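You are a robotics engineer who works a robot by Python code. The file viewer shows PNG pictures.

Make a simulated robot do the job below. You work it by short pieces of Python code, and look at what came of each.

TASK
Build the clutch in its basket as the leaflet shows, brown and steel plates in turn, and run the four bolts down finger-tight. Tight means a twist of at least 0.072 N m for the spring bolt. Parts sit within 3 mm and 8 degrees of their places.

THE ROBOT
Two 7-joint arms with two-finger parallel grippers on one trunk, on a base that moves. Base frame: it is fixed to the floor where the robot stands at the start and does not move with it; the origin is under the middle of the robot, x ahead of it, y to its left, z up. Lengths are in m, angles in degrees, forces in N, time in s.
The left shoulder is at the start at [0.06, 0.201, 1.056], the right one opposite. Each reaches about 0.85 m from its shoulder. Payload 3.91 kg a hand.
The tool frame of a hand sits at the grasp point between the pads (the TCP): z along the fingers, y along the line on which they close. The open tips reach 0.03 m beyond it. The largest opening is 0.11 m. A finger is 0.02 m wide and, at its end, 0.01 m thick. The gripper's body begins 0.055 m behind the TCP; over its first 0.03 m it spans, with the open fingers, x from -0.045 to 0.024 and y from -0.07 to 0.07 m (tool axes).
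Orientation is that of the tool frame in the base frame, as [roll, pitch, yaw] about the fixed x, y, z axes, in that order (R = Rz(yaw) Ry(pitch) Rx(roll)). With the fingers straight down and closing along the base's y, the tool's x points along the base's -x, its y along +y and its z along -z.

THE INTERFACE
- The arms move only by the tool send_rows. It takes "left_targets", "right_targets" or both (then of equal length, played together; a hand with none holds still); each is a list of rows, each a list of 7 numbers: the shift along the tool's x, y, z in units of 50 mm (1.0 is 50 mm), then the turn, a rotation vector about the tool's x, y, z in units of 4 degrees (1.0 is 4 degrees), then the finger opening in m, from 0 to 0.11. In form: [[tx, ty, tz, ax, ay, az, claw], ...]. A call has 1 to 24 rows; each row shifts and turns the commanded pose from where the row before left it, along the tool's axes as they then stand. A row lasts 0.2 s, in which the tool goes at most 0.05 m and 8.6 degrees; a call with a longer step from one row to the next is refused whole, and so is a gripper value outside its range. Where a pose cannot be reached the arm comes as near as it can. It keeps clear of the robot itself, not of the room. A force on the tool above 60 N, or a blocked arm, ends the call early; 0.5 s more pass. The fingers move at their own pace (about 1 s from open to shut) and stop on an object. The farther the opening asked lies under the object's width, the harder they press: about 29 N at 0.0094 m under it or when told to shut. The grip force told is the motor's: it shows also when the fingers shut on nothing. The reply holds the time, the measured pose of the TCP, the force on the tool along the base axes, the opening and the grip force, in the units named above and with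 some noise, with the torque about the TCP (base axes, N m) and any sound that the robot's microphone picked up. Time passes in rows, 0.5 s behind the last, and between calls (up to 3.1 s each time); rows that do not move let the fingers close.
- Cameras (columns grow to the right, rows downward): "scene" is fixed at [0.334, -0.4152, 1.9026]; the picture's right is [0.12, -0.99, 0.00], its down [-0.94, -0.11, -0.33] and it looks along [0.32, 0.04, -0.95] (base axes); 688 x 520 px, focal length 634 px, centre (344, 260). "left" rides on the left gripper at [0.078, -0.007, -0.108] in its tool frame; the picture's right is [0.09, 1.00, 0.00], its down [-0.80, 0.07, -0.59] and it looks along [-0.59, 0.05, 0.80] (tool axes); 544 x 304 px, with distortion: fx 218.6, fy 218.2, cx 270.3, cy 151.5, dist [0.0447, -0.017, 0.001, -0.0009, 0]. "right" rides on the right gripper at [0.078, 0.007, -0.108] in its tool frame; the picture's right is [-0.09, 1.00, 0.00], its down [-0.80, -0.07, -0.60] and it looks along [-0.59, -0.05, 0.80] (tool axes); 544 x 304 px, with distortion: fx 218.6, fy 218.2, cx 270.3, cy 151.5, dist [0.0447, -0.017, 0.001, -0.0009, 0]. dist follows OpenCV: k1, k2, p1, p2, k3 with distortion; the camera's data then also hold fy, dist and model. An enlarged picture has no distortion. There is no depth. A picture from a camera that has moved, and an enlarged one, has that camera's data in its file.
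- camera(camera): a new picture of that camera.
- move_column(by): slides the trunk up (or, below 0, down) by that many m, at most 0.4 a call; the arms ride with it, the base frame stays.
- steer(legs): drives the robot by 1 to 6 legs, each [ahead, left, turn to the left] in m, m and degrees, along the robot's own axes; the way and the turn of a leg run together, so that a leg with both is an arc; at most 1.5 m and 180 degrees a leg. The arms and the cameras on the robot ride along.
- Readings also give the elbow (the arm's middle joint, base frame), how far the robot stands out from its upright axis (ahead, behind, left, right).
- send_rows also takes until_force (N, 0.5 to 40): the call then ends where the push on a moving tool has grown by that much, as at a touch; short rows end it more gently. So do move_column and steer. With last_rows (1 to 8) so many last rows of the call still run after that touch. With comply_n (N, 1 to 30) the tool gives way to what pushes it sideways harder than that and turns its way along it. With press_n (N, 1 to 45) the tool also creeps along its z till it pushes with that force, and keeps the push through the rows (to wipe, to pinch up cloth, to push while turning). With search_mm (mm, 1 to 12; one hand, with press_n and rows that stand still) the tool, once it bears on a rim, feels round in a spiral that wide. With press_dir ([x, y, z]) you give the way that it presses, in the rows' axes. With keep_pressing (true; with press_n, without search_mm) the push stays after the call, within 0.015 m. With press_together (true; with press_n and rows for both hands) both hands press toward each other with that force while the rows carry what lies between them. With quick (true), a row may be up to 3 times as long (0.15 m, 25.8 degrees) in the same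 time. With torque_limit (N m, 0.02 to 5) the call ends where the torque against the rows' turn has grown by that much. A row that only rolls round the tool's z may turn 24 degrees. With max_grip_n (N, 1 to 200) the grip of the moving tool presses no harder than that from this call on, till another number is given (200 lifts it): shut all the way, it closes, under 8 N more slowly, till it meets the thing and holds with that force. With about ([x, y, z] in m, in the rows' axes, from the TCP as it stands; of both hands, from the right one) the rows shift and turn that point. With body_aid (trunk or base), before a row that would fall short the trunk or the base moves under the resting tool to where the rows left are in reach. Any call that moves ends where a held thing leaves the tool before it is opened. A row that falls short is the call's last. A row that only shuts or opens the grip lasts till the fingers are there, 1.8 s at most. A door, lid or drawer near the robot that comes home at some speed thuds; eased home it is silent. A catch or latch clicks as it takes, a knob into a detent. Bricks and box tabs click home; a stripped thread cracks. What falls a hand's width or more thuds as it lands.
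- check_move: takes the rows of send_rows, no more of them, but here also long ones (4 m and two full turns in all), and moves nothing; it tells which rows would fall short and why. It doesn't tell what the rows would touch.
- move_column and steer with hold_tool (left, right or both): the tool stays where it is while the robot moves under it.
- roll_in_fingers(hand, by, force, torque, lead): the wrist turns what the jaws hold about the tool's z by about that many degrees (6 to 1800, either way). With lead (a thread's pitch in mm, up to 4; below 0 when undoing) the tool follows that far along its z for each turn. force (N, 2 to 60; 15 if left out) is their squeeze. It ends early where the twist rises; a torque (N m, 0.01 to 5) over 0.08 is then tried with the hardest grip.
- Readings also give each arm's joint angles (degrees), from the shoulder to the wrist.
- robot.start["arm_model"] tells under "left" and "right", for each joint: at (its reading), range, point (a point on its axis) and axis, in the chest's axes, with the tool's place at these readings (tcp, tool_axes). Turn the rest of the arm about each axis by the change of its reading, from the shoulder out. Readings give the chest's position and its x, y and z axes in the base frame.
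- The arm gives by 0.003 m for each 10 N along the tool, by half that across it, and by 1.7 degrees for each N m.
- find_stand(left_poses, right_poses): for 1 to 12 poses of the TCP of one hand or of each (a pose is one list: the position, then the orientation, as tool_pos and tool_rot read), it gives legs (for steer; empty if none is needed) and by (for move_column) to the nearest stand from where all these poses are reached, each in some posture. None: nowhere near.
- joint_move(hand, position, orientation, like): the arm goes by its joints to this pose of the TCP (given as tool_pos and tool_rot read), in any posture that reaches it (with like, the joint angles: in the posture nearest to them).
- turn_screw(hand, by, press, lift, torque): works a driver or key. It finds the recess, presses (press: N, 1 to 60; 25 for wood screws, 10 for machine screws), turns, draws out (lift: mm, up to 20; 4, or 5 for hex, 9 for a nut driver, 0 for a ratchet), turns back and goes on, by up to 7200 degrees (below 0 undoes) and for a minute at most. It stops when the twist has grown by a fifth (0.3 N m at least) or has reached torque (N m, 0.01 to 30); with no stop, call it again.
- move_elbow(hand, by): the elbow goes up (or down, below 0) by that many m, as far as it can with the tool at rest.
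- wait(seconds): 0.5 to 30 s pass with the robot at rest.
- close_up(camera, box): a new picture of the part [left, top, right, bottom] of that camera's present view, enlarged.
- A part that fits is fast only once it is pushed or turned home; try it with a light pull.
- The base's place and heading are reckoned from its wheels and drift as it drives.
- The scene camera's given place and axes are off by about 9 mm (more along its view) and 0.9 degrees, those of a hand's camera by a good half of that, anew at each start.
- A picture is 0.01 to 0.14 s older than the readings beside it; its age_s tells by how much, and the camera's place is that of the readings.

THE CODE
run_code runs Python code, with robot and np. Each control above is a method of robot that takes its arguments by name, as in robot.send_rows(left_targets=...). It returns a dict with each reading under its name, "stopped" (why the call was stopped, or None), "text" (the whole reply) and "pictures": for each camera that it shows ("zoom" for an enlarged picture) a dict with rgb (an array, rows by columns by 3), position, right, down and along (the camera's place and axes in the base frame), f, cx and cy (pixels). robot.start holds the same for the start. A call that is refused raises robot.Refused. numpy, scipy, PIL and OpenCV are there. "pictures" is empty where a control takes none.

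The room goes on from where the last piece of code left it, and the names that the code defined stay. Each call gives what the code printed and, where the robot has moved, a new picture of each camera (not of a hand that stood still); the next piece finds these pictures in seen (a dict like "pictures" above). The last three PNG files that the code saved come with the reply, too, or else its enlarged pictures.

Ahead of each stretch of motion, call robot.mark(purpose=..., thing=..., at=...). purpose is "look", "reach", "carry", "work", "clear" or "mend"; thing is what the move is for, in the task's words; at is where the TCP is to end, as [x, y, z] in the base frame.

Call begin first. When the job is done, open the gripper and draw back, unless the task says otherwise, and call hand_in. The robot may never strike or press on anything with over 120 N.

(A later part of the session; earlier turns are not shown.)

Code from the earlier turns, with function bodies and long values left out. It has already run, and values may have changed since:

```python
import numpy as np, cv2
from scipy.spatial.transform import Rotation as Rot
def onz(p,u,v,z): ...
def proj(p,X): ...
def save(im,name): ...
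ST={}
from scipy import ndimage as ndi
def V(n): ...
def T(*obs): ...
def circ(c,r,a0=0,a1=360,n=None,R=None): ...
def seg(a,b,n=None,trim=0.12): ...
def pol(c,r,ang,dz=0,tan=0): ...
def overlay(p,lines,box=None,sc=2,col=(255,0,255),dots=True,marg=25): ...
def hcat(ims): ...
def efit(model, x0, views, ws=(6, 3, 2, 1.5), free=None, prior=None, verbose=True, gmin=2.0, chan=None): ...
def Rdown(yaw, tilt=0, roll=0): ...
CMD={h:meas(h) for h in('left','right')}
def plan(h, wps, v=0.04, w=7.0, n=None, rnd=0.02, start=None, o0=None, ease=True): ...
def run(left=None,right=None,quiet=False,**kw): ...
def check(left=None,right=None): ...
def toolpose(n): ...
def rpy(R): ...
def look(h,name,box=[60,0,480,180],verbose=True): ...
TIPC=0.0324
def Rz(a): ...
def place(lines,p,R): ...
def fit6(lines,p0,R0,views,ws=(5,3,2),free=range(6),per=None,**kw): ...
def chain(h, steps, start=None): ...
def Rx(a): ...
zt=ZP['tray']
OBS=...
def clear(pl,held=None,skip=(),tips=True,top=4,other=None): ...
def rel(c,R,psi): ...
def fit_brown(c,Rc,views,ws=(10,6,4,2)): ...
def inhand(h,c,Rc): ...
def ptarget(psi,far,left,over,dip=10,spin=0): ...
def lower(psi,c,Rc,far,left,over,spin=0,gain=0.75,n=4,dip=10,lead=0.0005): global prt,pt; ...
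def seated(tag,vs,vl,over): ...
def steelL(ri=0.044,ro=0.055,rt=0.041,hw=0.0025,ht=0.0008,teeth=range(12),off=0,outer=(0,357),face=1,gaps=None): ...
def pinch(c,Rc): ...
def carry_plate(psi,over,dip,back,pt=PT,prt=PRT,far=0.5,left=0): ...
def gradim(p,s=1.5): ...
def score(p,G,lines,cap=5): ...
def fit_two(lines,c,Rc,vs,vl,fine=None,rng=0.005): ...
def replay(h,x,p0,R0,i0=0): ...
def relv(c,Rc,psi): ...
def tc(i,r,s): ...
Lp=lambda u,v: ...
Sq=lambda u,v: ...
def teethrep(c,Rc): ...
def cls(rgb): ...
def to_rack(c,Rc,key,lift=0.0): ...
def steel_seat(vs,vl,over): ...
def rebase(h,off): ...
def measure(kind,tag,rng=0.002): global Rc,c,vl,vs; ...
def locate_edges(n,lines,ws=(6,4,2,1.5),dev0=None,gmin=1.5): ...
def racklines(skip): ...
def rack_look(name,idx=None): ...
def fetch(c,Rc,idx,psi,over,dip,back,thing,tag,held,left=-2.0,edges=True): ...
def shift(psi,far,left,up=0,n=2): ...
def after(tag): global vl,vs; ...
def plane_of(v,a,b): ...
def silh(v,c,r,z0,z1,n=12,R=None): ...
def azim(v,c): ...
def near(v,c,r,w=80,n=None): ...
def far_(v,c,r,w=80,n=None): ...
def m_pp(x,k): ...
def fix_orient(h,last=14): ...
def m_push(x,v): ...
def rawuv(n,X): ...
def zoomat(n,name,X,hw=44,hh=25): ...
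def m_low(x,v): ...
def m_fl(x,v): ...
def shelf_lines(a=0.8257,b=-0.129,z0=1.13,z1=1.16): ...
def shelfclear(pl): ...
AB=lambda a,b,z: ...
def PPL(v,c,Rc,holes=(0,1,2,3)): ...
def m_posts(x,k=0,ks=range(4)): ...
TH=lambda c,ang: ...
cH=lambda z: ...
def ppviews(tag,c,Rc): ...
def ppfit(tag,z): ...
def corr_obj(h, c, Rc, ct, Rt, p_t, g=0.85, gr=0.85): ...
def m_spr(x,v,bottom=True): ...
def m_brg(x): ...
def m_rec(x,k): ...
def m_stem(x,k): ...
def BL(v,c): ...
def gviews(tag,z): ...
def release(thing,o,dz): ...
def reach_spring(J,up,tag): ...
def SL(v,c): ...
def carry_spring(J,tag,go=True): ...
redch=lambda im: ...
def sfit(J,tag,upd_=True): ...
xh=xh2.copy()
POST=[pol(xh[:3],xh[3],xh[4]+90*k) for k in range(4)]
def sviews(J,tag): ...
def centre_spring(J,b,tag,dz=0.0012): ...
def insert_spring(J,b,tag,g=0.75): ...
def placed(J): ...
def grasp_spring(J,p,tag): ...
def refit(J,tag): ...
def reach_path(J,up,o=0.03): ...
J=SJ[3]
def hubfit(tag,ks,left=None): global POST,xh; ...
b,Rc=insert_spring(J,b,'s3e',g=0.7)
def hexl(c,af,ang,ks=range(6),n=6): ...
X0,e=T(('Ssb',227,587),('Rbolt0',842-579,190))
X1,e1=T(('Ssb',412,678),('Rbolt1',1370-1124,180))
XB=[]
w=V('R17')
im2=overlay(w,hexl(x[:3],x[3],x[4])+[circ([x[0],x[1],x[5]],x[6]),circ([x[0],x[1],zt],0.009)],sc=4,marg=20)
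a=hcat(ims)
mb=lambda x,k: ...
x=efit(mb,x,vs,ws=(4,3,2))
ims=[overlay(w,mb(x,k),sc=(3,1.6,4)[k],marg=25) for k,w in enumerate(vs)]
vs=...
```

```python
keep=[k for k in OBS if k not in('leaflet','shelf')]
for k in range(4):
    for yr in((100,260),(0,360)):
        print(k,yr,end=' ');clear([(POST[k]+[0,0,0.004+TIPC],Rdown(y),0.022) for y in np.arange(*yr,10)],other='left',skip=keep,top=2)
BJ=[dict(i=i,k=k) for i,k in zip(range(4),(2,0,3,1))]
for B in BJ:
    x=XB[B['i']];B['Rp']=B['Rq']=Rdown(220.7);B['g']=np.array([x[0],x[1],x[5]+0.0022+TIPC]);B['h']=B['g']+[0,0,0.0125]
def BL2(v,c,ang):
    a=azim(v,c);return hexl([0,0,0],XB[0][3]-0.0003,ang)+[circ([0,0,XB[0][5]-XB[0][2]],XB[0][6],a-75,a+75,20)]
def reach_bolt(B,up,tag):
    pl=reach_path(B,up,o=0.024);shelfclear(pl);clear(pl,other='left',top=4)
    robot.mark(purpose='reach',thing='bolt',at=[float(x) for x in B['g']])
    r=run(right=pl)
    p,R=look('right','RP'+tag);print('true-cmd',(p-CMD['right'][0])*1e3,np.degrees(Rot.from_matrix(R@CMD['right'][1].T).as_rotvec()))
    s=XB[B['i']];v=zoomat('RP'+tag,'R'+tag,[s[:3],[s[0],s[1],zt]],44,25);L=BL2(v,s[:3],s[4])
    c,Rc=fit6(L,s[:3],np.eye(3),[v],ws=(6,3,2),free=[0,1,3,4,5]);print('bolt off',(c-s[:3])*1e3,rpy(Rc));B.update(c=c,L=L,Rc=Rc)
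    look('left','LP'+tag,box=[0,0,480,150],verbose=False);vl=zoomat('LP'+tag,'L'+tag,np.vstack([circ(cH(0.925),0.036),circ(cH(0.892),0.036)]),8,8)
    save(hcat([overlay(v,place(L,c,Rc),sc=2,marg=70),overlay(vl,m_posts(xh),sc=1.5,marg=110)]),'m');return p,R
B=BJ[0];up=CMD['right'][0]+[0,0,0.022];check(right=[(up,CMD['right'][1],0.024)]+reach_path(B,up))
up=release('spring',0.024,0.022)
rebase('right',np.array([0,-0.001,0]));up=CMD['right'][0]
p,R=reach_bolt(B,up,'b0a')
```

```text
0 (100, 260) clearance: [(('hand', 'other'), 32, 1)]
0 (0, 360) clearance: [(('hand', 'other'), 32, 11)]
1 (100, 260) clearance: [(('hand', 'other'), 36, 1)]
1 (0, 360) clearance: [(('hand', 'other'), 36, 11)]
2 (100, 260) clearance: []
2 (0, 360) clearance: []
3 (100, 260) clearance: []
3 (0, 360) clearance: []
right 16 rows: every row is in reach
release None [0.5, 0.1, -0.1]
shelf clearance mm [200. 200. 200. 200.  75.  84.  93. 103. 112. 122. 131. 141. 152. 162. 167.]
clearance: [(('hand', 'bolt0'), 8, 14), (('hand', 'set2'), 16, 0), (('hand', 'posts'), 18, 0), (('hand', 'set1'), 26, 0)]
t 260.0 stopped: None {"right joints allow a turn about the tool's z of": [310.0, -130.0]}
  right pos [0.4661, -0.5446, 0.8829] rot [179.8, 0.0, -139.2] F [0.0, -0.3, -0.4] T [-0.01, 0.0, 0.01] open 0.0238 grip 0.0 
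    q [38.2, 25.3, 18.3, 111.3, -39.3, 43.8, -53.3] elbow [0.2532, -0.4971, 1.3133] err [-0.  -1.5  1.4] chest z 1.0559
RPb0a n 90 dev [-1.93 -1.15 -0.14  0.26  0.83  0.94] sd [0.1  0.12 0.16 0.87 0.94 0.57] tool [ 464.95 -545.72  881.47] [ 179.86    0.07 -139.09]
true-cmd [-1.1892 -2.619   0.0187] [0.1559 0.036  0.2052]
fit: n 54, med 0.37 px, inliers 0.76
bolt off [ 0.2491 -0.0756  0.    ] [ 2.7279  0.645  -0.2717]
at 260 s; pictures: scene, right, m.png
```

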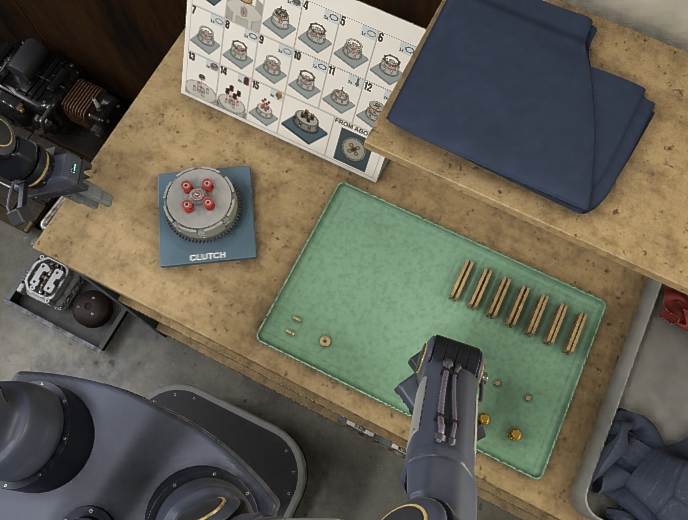

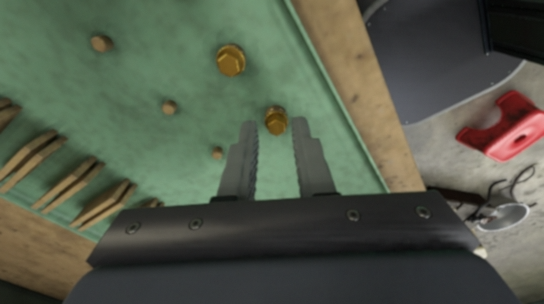

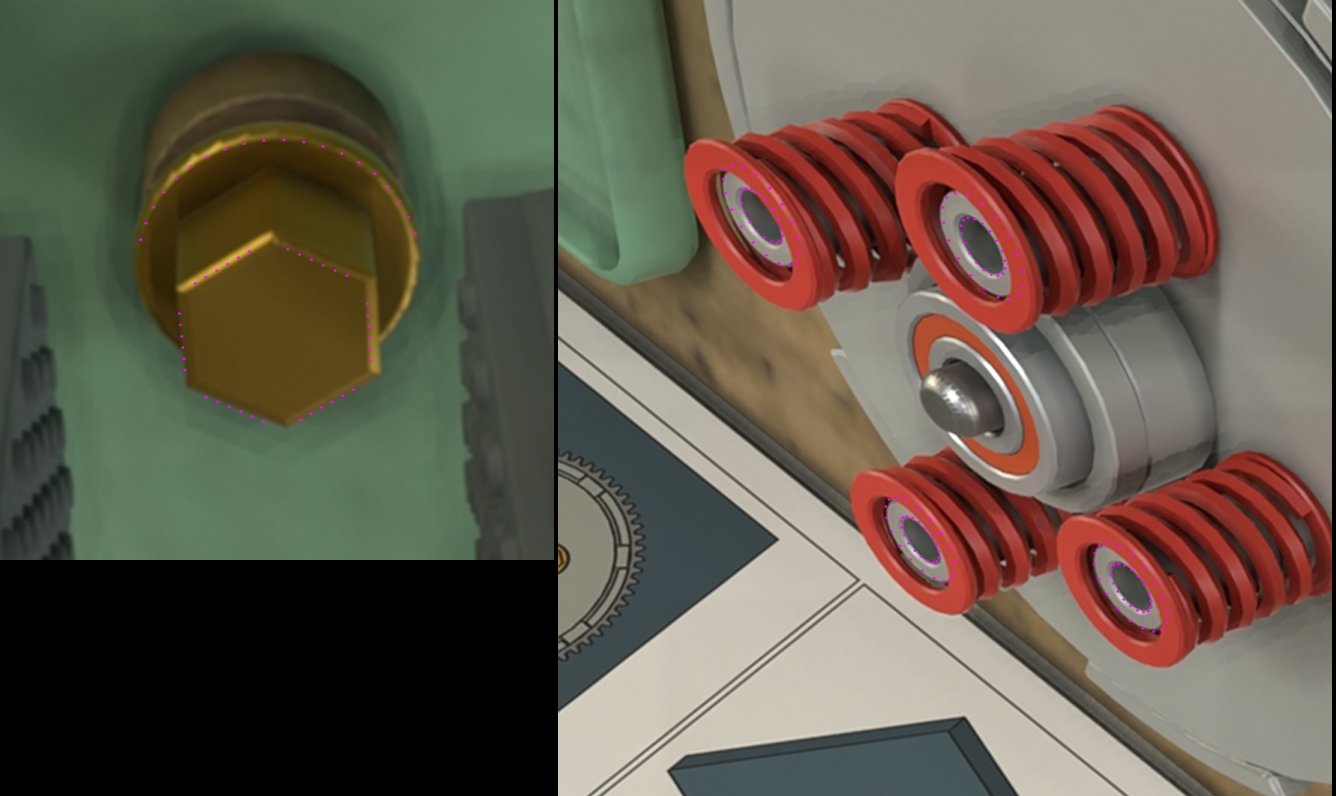

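```python
def grasp_bolt(B,p,tag):
    s=XB[B['i']];g=B['g']+np.r_[(B['c']-s[:3])[:2]*0.5,0];R_=B['Rp']
    rebase('right',(p-CMD['right'][0])*[0.7,0.7,0.8])
    mid=np.r_[g[:2]*0.8+CMD['right'][0][:2]*0.2,g[2]+0.007]
    r=run(right=chain('right',[(mid,R_,0.022,1),(g,R_,0.020,2)]),quiet=True)
    p,R=look('right','RP'+tag+'0',verbose=False);e=p-g;print('before closing',e*1e3)
    rebase('right',e*0.8)
    r=run(right=[(g,R_,0.0)]*4,max_grip_n=25)
    p,R=look('right','RP'+tag);print('true-cmd',(p-CMD['right'][0])*1e3,'tips over flange',((p+TIPC*R[:,2])[2]-s[5])*1e3)
    v=zoomat('RP'+tag,'R'+tag,[s[:3],[s[0],s[1],zt]],44,25)
    L=[B['L'][k] for k in (0,1,3,4)]+[circ([0,0,s[5]-s[2]],s[6],220.7-40,220.7+40,14)]
    c0=s[:3]-R[:,1]*((s[:3]-p)@R[:,1]+0.00005)
    c,Rc=fit6(L,c0,np.eye(3),[v],ws=(6,3,2),free=[0,1,5]);print('moved',(c-s[:3])*1e3,rpy(Rc))
    B.update(L=L,pt=R.T@(c-p),Rt=R.T@Rc);print('in hand',B['pt']*1e3)
    save(overlay(v,place(L,c,Rc),sc=2.5,marg=70),'m');rebase('right',p-CMD['right'][0]);return p,R
p,R=grasp_bolt(B,p,'b0b')
```

```text
before closing [0.7497 0.6854 0.107 ]
t 262.7 stopped: None {'left_mean force': [0.21, 0.05, -0.07], 'right_mean force': [0.12, 0.06, -0.12], "right joints allow a turn about the tool's z of": [310.0, -140.0]}
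  right pos [0.4673, -0.5426, 0.8677] rot [-179.9, -0.2, -139.0] F [-0.3, -0.2, 0.5] T [0.01, 0.01, -0.02] open 0.0116 grip 22.7 
    q [37.1, 27.0, 16.9, 111.8, -41.5, 41.9, -51.0] elbow [0.26, -0.5047, 1.3071] err [ 1.   0.5 -1.3] chest z 1.0559
RPb0b n 61 dev [-2.08 -1.15 -0.3  -0.76  1.18  1.52] sd [0.11 0.13 0.11 0.91 0.96 0.62] tool [ 466.56 -543.14  868.9 ] [-179.97   -0.35 -139.11]
true-cmd [ 0.2935 -0.0072 -0.0544] tips over flange 2.1462217250621807
fit: n 37, med 0.35 px, inliers 0.78
moved [ 0.4099 -0.2844  0.0002] [0.     0.     0.6453]
in hand [ 0.0067 -0.1634 25.4244]
at 263 s; pictures: scene, right, m.png
```

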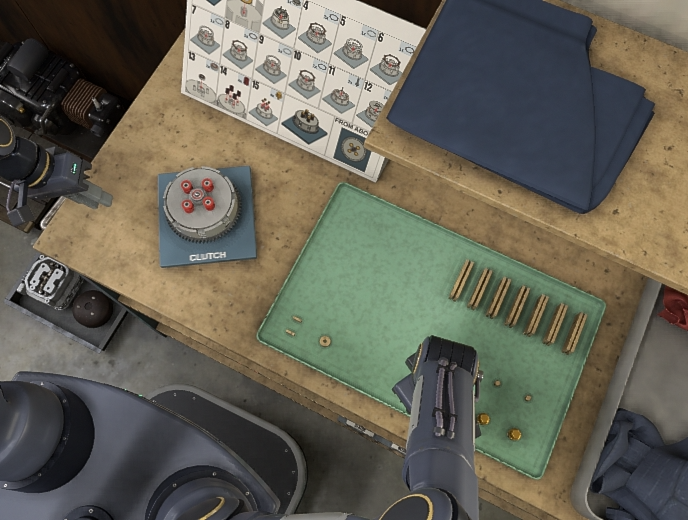

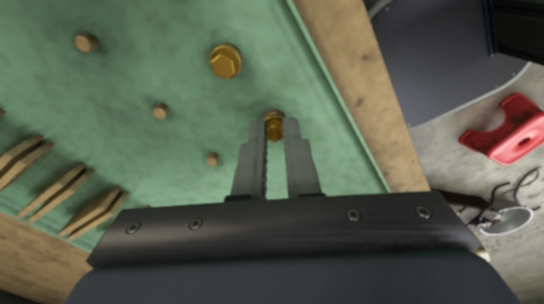

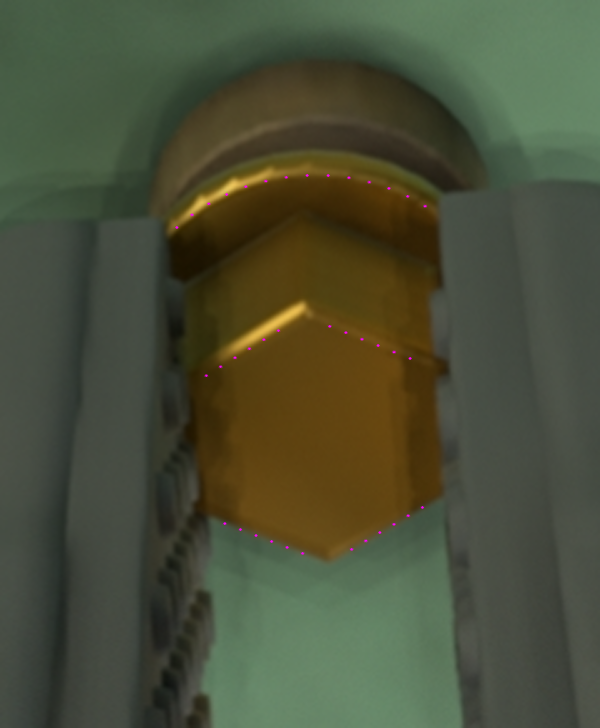

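```python
im=hubfit('b0',range(4),'Lb0a')
LB=0.0222  # head top to tip, to be measured
def bview(B,tag,zoomr=True):
    p,R=look('right','RP'+tag,verbose=False);look('left','LP'+tag,box=[0,0,480,150],verbose=False)
    P=POST[B['k']];c,Rc=p+R@B['pt'],R@B['Rt'];X=[c,c-[0,0,LB],P,P-[0,0,0.008]]
    vr=zoomat('RP'+tag,'R'+tag,X,44,22);vl=zoomat('LP'+tag,'L'+tag,X,44,25)
    b=c+Rc@[0,0,-LB];print('tip by tool',(b-P)*1e3,'axis',np.degrees(Rc[:2,2]),'F',ST['right_force'],'T',ST['right_wrist_torque'],'yaw',rpy(R)[2]%360)
    Ll_=[circ(b,0.0025,0,350,16),near(vl,c+Rc@[0,0,XB[0][5]-XB[0][2]],0.0093,85,20)]
    pp_=[circ(P,0.005,0,350,24),circ(P,0.0027,0,350,16)]
    save(hcat([overlay(vr,place(B['L'],c,Rc)+pp_,sc=2.4,marg=60),overlay(vl,Ll_+pp_,sc=3.5,marg=50)]),'m');return b,Rc
def carry_bolt(B,tag,go=True):
    OBS.pop('bolt%d'%B['i'],None);pc,R0=CMD['right'];P=POST[B['k']];Rq=B['Rq'];bt=B['pt']+B['Rt']@[0,0,-LB]
    hov=P+[0,0,0.005]-Rq@bt;d=hov-pc;d[2]=0;D=np.linalg.norm(d);u=d/D
    top=0.007+(0.011 if any(k.startswith('head') for k in OBS) else 0)
    pl=plan('right',[(pc+[0,0,0.036],R0,0),(hov-0.12*u+[0,0,top-0.012],Rq,0),(hov-0.045*u+[0,0,top+0.001],Rq,0),(hov+[0,0,top],Rq,0),(hov,Rq,0)],v=0.037,w=8,rnd=0.008)
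    pl=pl[:-1]+plan('right',[(hov,Rq,0)],n=2,ease=False,start=pl[-2][:2],o0=0)
    held=np.vstack([bt+circ([0,0,0],0.0025,0,360,8)@B['Rt'].T,bt+circ([0,0,0.011],0.0095,0,360,20)@B['Rt'].T])
    clear([(a,b,0.012) for a,b,_ in pl],held,other='left',top=6,skip=['bench']);shelfclear(pl)
    if not go: return pl
    robot.mark(purpose='carry',thing='bolt',at=[float(x) for x in hov-[0,0,0.008]])
    r=run(right=pl);return bview(B,tag)
pl=carry_bolt(B,'b0c',go=False);check(right=pl);print([np.round(q[0],3) for q in pl[:4]])
b,Rc=carry_bolt(B,'b0c')
```

```text
fit: n 142, med 0.37 px, inliers 0.85
hub moved [0.0586 0.0029] 0.561922282404467
clearance: [(('held', 'posts'), 5, 16), (('held', 'set2'), 7, 16), (('held', 'brg2'), 14, 16), (('held', 'pp2'), 15, 16), (('hand', 'set2'), 19, 16), (('hand', 'posts'), 20, 16)]
shelf clearance mm [166. 154. 145. 135. 126. 116. 107.  97.  88.  78.  69. 200. 200. 200. 200. 200. 200.]
right 17 rows: every row is in reach
[array([ 0.467, -0.543,  0.882]), array([ 0.47 , -0.537,  0.906]), array([ 0.49 , -0.507,  0.911]), array([ 0.51 , -0.477,  0.917])]
clearance: [(('held', 'posts'), 5, 16), (('held', 'set2'), 7, 16), (('held', 'brg2'), 14, 16), (('held', 'pp2'), 15, 16), (('hand', 'set2'), 19, 16), (('hand', 'posts'), 20, 16)]
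shelf clearance mm [166. 154. 145. 135. 126. 116. 107.  97.  88.  78.  69. 200. 200. 200. 200. 200. 200.]
t 267.0 stopped: None {"right joints allow a turn about the tool's z of": [220.0, -180.0]}
  right pos [0.7226, -0.1502, 0.9641] rot [-179.9, 0.0, -139.2] F [0.6, -0.5, 0.8] T [0.01, -0.01, -0.03] open 0.0116 grip 22.8 
    q [-22.4, 60.0, 25.4, 66.9, -39.0, 74.3, -4.6] elbow [0.479, -0.3282, 1.2517] err [-0.6  1.6  0.7] chest z 1.056
tip by tool [0.1868 2.8716 4.8237] axis [-0.3197 -0.3167] F [0.6, -0.5, 0.8] T [0.01, -0.01, -0.03] yaw 220.86034970471295
at 267 s; pictures: scene, right, m.png
```

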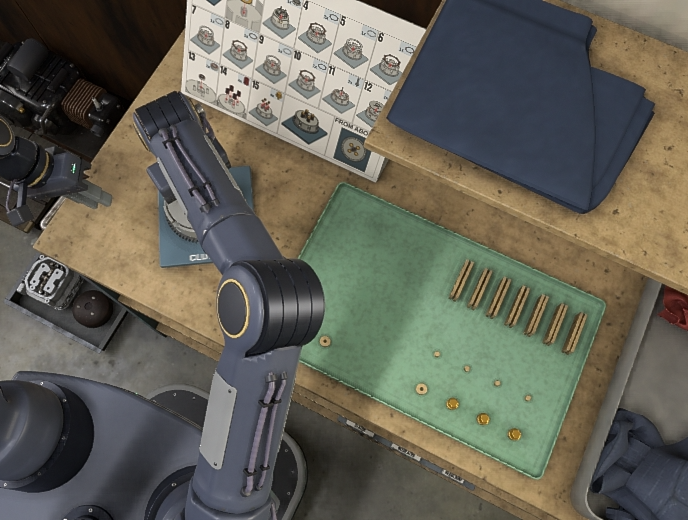

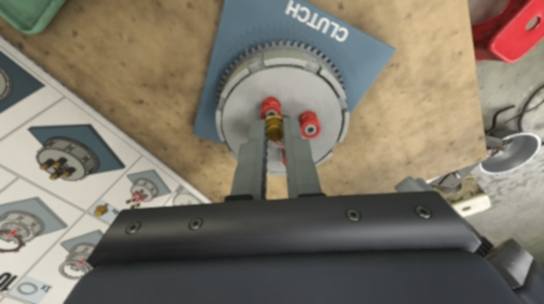

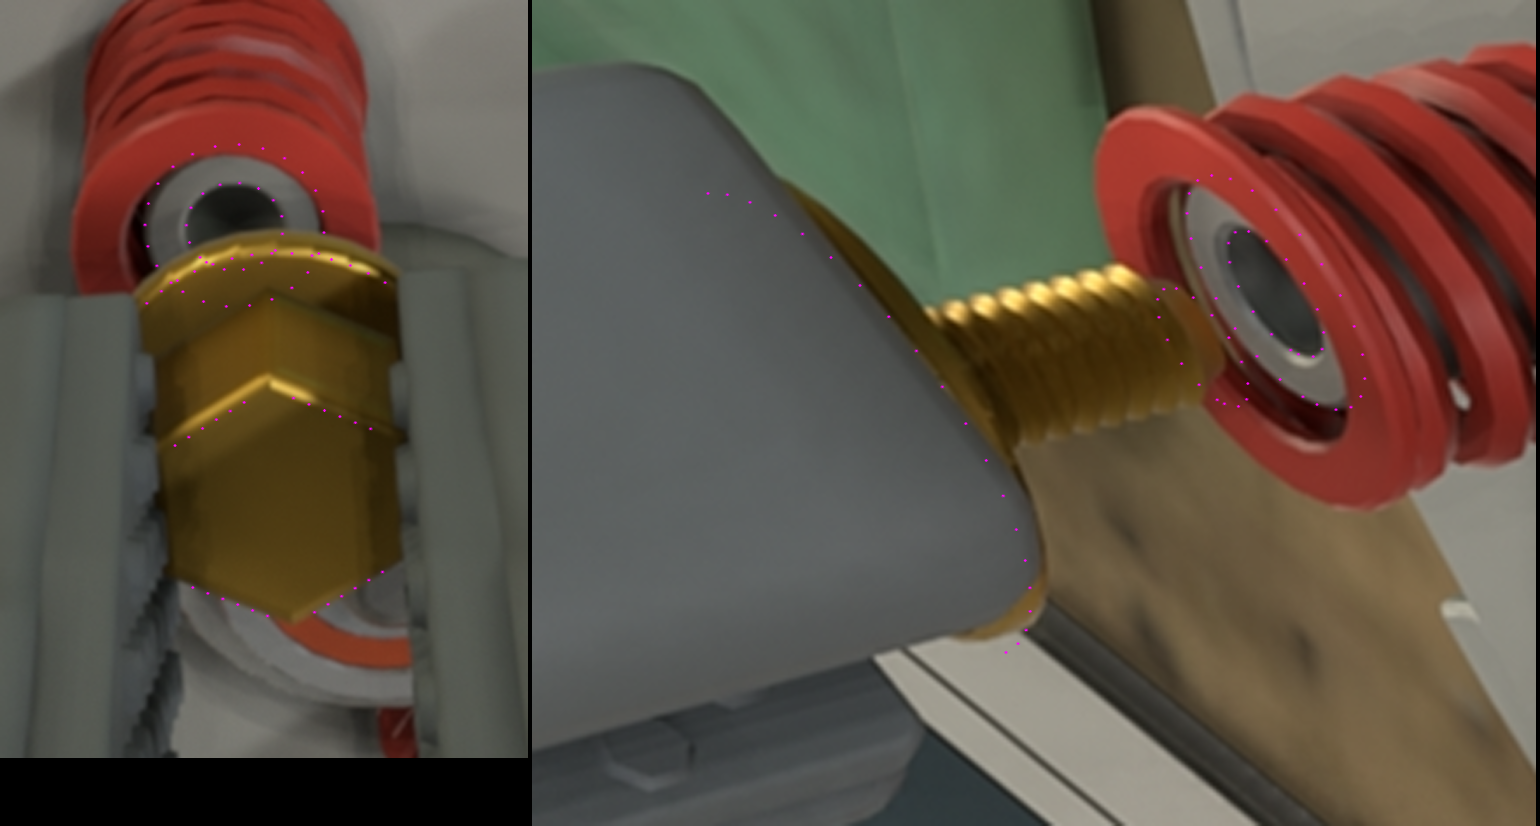

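```python
vl=V('Lb0c');vr=V('Rb0c');p,R=toolpose('RPb0c');c=p+R@B['pt'];P=POST[B['k']]
yel=lambda im:(im[...,1].astype(np.float32)-im[...,2])*100/(im[...,1].astype(np.float32)+im[...,2]+20)
vy=dict(vl,rgb=yel(vl['rgb']));ex=R[:,0]*[1,1,0]
def m_sh(x,k=0):
    # x: shift along tool x at the tip, lean, radius, tip length, tip radius
    ax=np.array([0,0,1.])+ex*x[1];ax/=np.linalg.norm(ax);Rr=np.stack([ex,np.cross(ax,ex),ax],1);t=c+ex*x[0]-[0,0,x[3]]
    return silh(vl,t,x[2],0.0025,0.0075,16,R=Rr)+[near(vl,t,x[4],45,8)]
x=efit(m_sh,[0.0005,0,0.0028,0.0218,0.002],[vy],ws=(6,4,3),free=[0,1,2,3]);print(x*[1e3,57.3,1e3,1e3,1e3])
t=c+ex*x[0]-[0,0,x[3]]
# brightness along the lit side of the shank
zz=np.arange(0.001,0.0095,0.00002);S=silh(vl,t,0.0024,zz[0],zz[-1],len(zz));
for L in S:
    uv=proj(vl,L);g=ndi.map_coordinates(vl['rgb'][...,0].astype(float),[uv[:,1]-.5,uv[:,0]-.5],order=1);g-=ndi.gaussian_filter1d(g,50)
    ps=np.arange(0.6,2.0,0.005);a=[abs((g*np.hanning(len(g))*np.exp(2j*np.pi*zz*1e3/q)).sum()) for q in ps];print('pitch',ps[np.argmax(a)],max(a))
hl=lambda x,k:[circ([P[0]+x[0]*ex[0],P[1]+x[0]*ex[1],P[2]+x[1]],0.0027,0,340,18)]
xo=efit(hl,[0,0],[vl],ws=(3,2));print('hole in left view',xo*1e3)
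save(hcat([overlay(vl,m_sh(x)+hl(xo,0),sc=6,marg=30),overlay(vy|{'rgb':np.repeat(np.clip(vy['rgb']*4,0,255).astype(np.uint8)[...,None],3,2)},m_sh(x),sc=6,marg=30)]),'m')
```

```text
fit: n 40, med 0.57 px, inliers 0.65
[ 0.4427 -0.0744  2.3945 22.2568  2.    ]
pitch 1.0300000000000002 742.5925916090298
pitch 1.0300000000000002 4107.084133808611
fit: n 18, med 0.23 px, inliers 0.83
hole in left view [0.0447 0.02  ]
at 267 s; pictures: m.png
```

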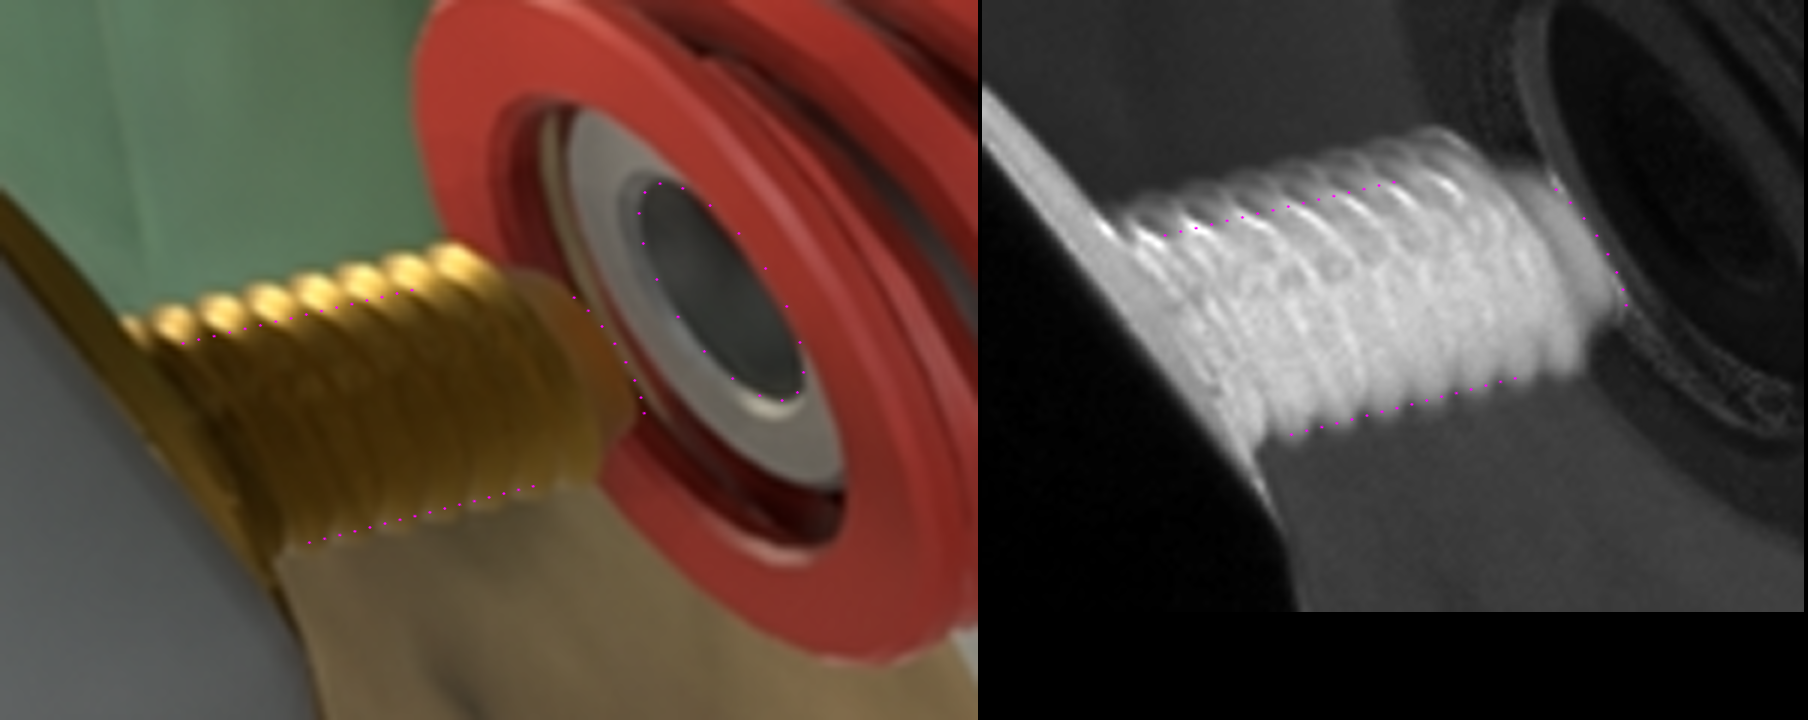

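```python
def shankfit(B,tag,upd_=True,x0=(0.0005,0,0)):
    vl=V('L'+tag);p,R=toolpose('RP'+tag);c=p+R@B['pt'];Rc=R@B['Rt'];P=POST[B['k']]
    d=P-vl['position'];ex=np.cross([0,0,1.],d);ex/=np.linalg.norm(ex);ex*=np.sign(ex@R[:,0]+1e-9)
    def pose(x):
        Rr=Rot.from_rotvec(np.cross(ex,[0,0,1.])*x[1]).as_matrix()@Rc;return c+ex*x[0]+[0,0,x[2]],Rr
    def m(x,k=0):
        c1,Rr=pose(x);t=c1+Rr@[0,0,-LB];a=azim(vl,t)-np.degrees(np.arctan2(Rr[1,0],Rr[0,0]))
        fl=c1+Rr@[0,0,-0.0106]
        return silh(vl,t,x[3],0.003,0.0075,16,R=Rr)+[circ(t,0.002,a-40,a+40,8,R=Rr)]+[circ(fl,0.0094,a-72,a-35,7,R=Rr),circ(fl,0.0094,a+62,a+88,6,R=Rr)]
    vb=dict(vl,rgb=cv2.GaussianBlur(vl['rgb'],(0,0),1.0))
    x=efit(m,np.r_[x0,0.0029],[vb],ws=(4,3,2),prior=lambda x:np.array([x[1]/0.05,(x[3]-0.0029)/0.0001]));print('shift',x[0]*1e3,'lean',np.degrees(x[1]),'dz',x[2]*1e3,'r',x[3]*1e3)
    c1,Rr=pose(x);b=c1+Rr@[0,0,-LB];print('tip by fit',(b-P)*1e3,'axis',np.degrees(Rr[:2,2]))
    if upd_: B.update(pt=R.T@(c1-p),Rt=R.T@Rr)
    save(overlay(vl,m(x)+[circ(P,0.0027,0,340,18)],sc=5,marg=30),'m');return b,Rr
b2,Rc2=shankfit(B,'b0c',False,(0.0006,0.01,0.0003))
```

```text
fit: n 51, med 0.25 px, inliers 0.88
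shift 1.1362809271966081 lean -0.4289117979794113 dz 0.1373641489028562 r 2.691634225160932
tip by fit [-0.7024  2.4837  4.9629] axis [-0.7128 -0.4881]
at 267 s; pictures: m.png
```

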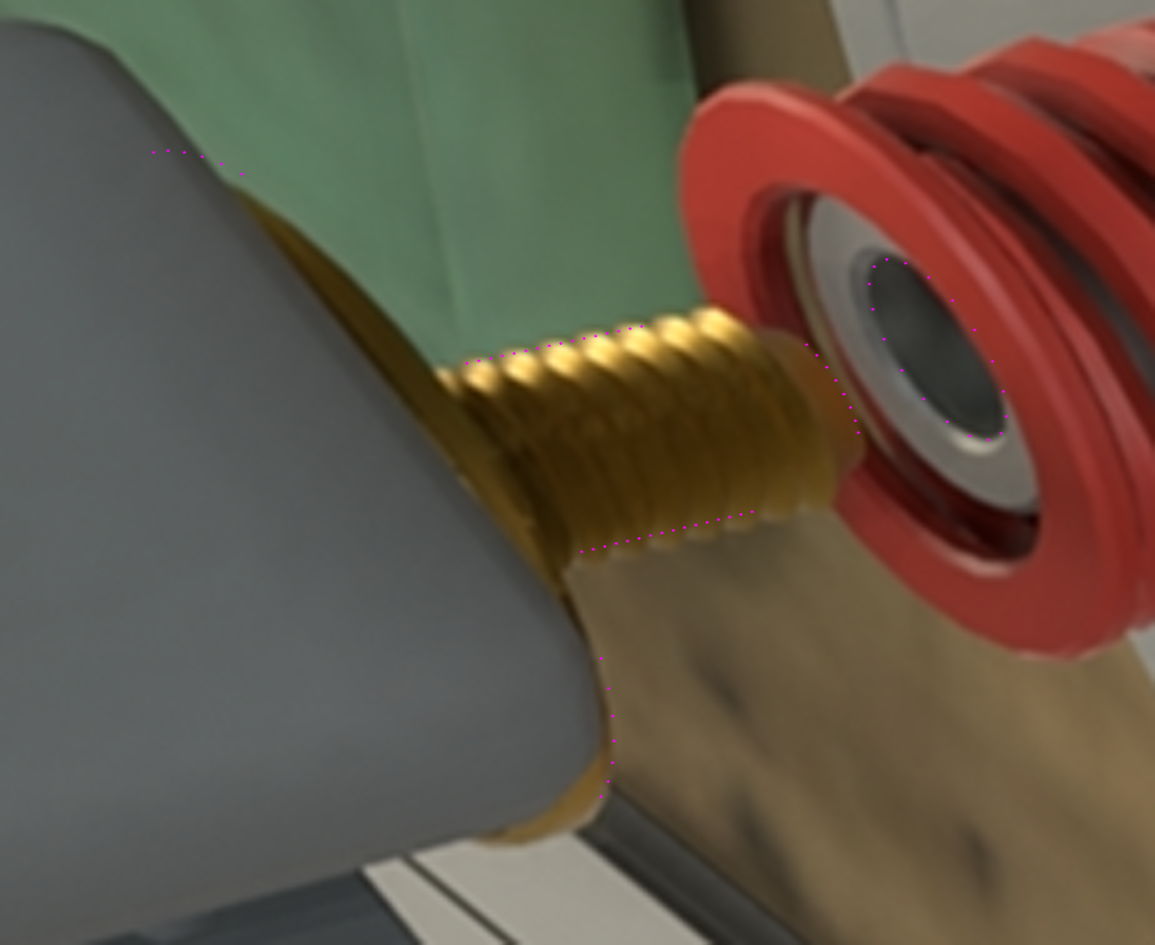

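```python
p,R=toolpose('RPb0c');op=0.0116
vl=zoomat('LPb0c','Lb0cf',[p+R@[x_,y_,z_] for x_ in(-0.012,0.012) for y_ in(-0.017,0.017) for z_ in(0.005,0.05)],10,10)
def fing(p,R,op,w=0.010,zt_=0.031):
    L=[]
    for s in(1,-1):
        for x_ in(-w,w):
            for y_ in(op/2+0.0005,op/2+0.010): L.append(seg([x_,s*y_,0.010],[x_,s*y_,zt_],14,0))
        for y_ in(op/2+0.0005,op/2+0.010): L.append(seg([-w,s*y_,zt_],[w,s*y_,zt_],14,0))
    return place(L,p,R)
save(hcat([overlay(vl,fing(p,R,op),sc=3,marg=50),overlay(V('Rb0c'),fing(p,R,op),sc=2,marg=30)]),'m')
```

```text
at 267 s; pictures: none, as the robot has not moved
```

```python
im=hcat([overlay(vl,fing(p,R,op),sc=3,marg=50),overlay(V('Rb0c'),fing(p,R,op),sc=2,marg=30)]);print(im.shape)
s=min(1,1800/im.shape[1]);save(cv2.resize(im,None,fx=s,fy=s,interpolation=cv2.INTER_AREA),'m')
```

```text
(1122, 2004, 3)
at 267 s; pictures: m.png
```

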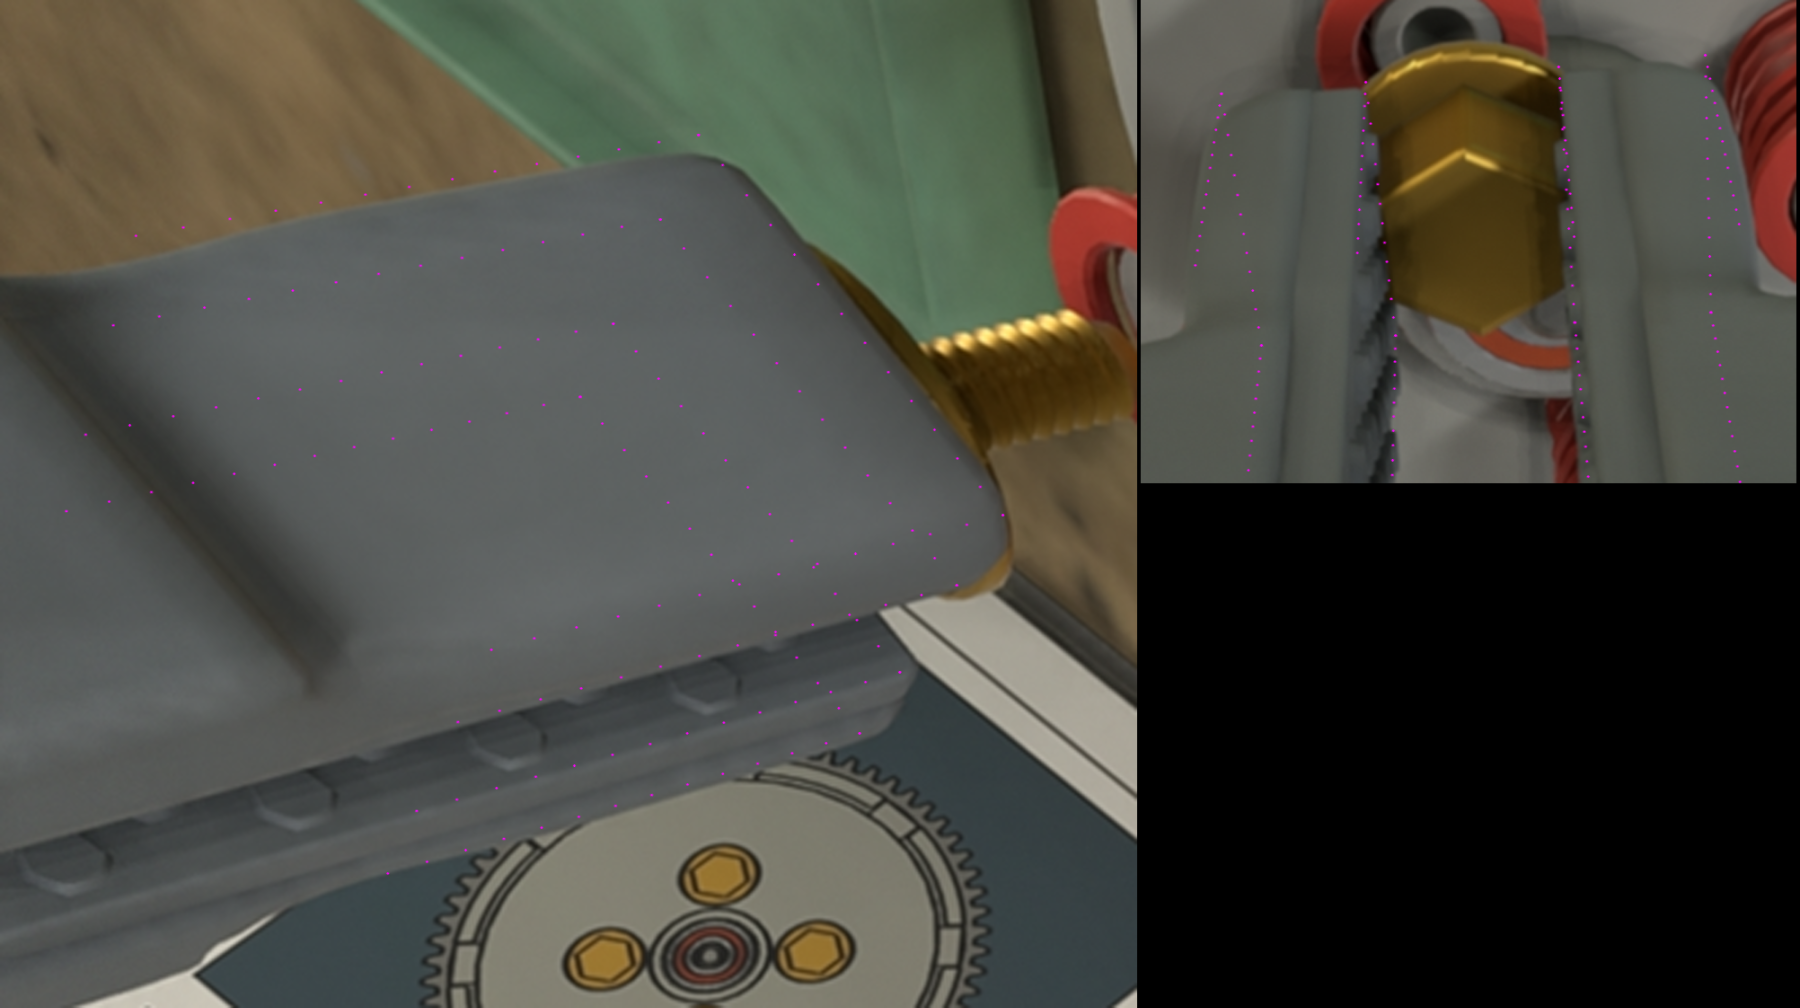

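```python
vl=V('Lb0c');vr=V('Rb0c');p,R=toolpose('RPb0c');c=p+R@B['pt'];Rc=R@B['Rt']
def bolt_lines(c1,Rr,vl,rf=0.0094,zf=-0.0106,rs=0.0029):
    t=c1+Rr@[0,0,-LB];a=azim(vl,t)-np.degrees(np.arctan2(Rr[1,0],Rr[0,0]));fl=c1+Rr@[0,0,zf]
    return silh(vl,t,rs,0.003,0.0095,16,R=Rr)+[circ(t,0.002,0,350,16,R=Rr),circ(fl,rf,0,355,72,R=Rr),circ(fl+Rr@[0,0,0.0015],rf,0,355,72,R=Rr)]
ex=R[:,0]
ims=[overlay(vl,bolt_lines(c+ex*s,Rc,vl),sc=3.6,marg=15) for s in(0,0.001)]
save(hcat(ims),'m')
```

```text
at 267 s; pictures: m.png
```

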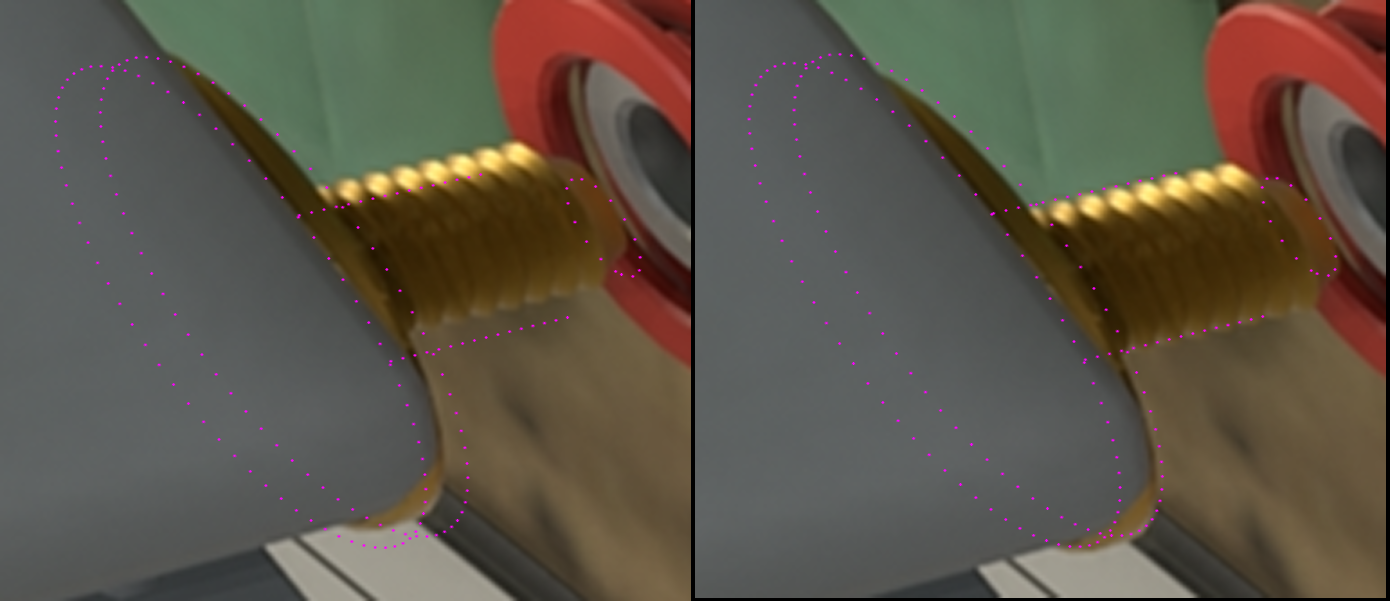

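```python
B['pt']=B['pt']+[0.0009,0,-0.0002];B['Rt']=R.T@Rz(0.6)  # upright as seen from the left
b=p+R@(B['pt']+B['Rt']@[0,0,-LB]);print((b-P)*1e3)
def bview(B,tag):
    p,R=look('right','RP'+tag,verbose=False);look('left','LP'+tag,box=[0,0,480,150],verbose=False)
    P=POST[B['k']];c,Rc=p+R@B['pt'],R@B['Rt'];X=[c,c-[0,0,LB],P,P-[0,0,0.008]]
    vr=zoomat('RP'+tag,'R'+tag,X,44,22);vl=zoomat('LP'+tag,'L'+tag,X,44,25)
    b=c+Rc@[0,0,-LB];print('tip by tool',(b-P)*1e3,'axis',np.degrees(Rc[:2,2]),'F',ST['right_force'],'T',ST['right_wrist_torque'],'yaw',rpy(R)[2]%360,'tool',(p-P)*1e3)
    pp_=[circ(P,0.005,0,350,24),circ(P,0.0027,0,350,16)]
    save(hcat([overlay(vr,place(B['L'],c,Rc)+pp_,sc=2.2,marg=60),overlay(vl,bolt_lines(c,Rc,vl)[:4]+pp_[1:],sc=3.5,marg=50)]),'m');return b,Rc
def centre_bolt(B,b,tag,dz=0.0015,g=0.7):
    tg=CMD['right'][0]+(POST[B['k']]+[0,0,dz]-b)*[g,g,0.9];R_=CMD['right'][1]
    r=run(right=plan('right',[(tg,R_,0)],n=2,ease=False)+[(tg,R_,0)],quiet=True);return bview(B,tag)
b,Rc=centre_bolt(B,b,'b0d')
```

```text
[-0.618   2.1598  5.0215]
tip by tool [-0.5514 -0.5453  1.6167] axis [ 0.015  -0.0133] F [-0.4, 0.6, 0.5] T [-0.01, -0.01, 0.01] yaw 220.85258580562314 tool [ 0.0085  0.1315 49.0427]
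at 268 s; pictures: scene, right, m.png
```

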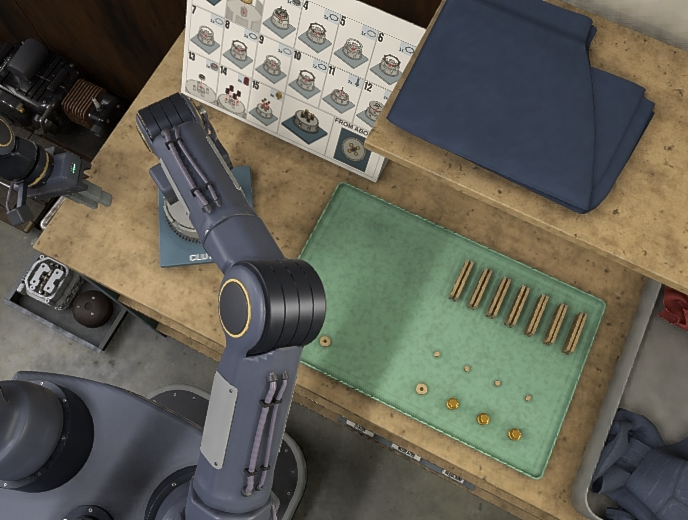

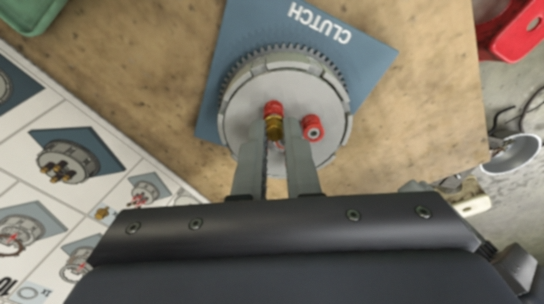

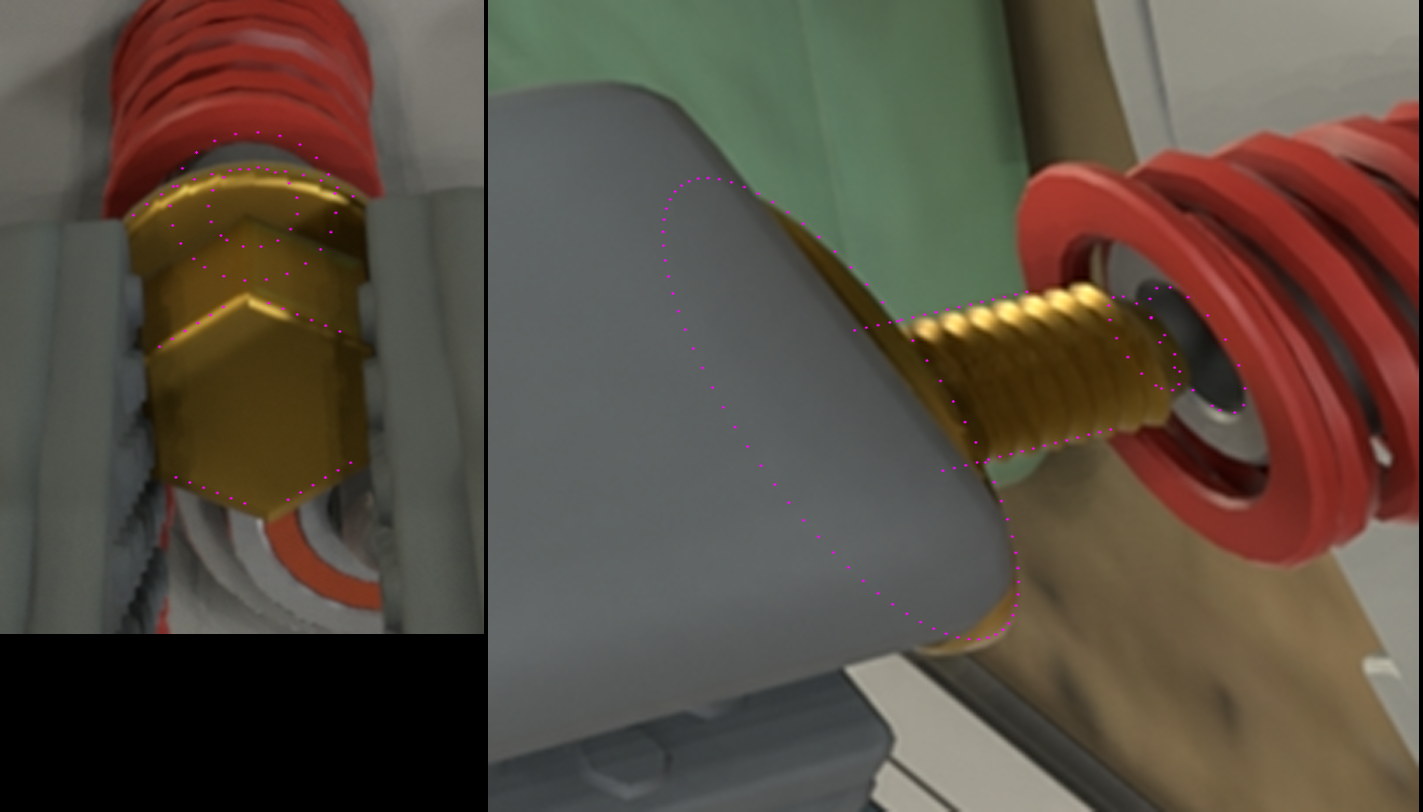

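```python
def insert_bolt(B,b,tag,g=0.75,depth=0.005):
    P=POST[B['k']];R_=CMD['right'][1];p0=CMD['right'][0]+(P-b)*[g,g,0];h=b[2]-P[2]
    pl=chain('right',[(p0+[0,0,-0.3*h],R_,0,1),(p0+[0,0,-h-depth],R_,0,5)])
    robot.mark(purpose='carry',thing='bolt',at=[float(x) for x in p0+[0,0,-h-0.002]])
    r=run(right=pl,until_force=3);b,Rc=bview(B,tag)
    CMD['right']=(toolpose('RP'+tag)[0] if r['stopped'] else CMD['right'][0],R_);return b,Rc
b,Rc=insert_bolt(B,b,'b0e')
```

```text
t 269.3 stopped: None {"right joints allow a turn about the tool's z of": [220.0, -180.0]}
  right pos [0.7246, -0.1505, 0.9531] rot [-179.9, -0.1, -139.2] F [-0.1, -1.8, -1.2] T [-0.05, 0.06, 0.01] open 0.0116 grip 22.4 
    q [-22.1, 60.8, 24.9, 67.2, -39.4, 73.2, -4.6] elbow [0.4836, -0.3298, 1.2497] err [ 0.6  2.4 -0.5] chest z 1.0559
tip by tool [ 0.1431  0.327  -5.6012] axis [0.1052 0.0981] F [-0.1, -1.8, -1.2] T [-0.05, 0.06, 0.01] yaw 220.85956152012372 tool [ 0.7776  1.0961 41.8224]
at 269 s; pictures: scene, right, m.png
```

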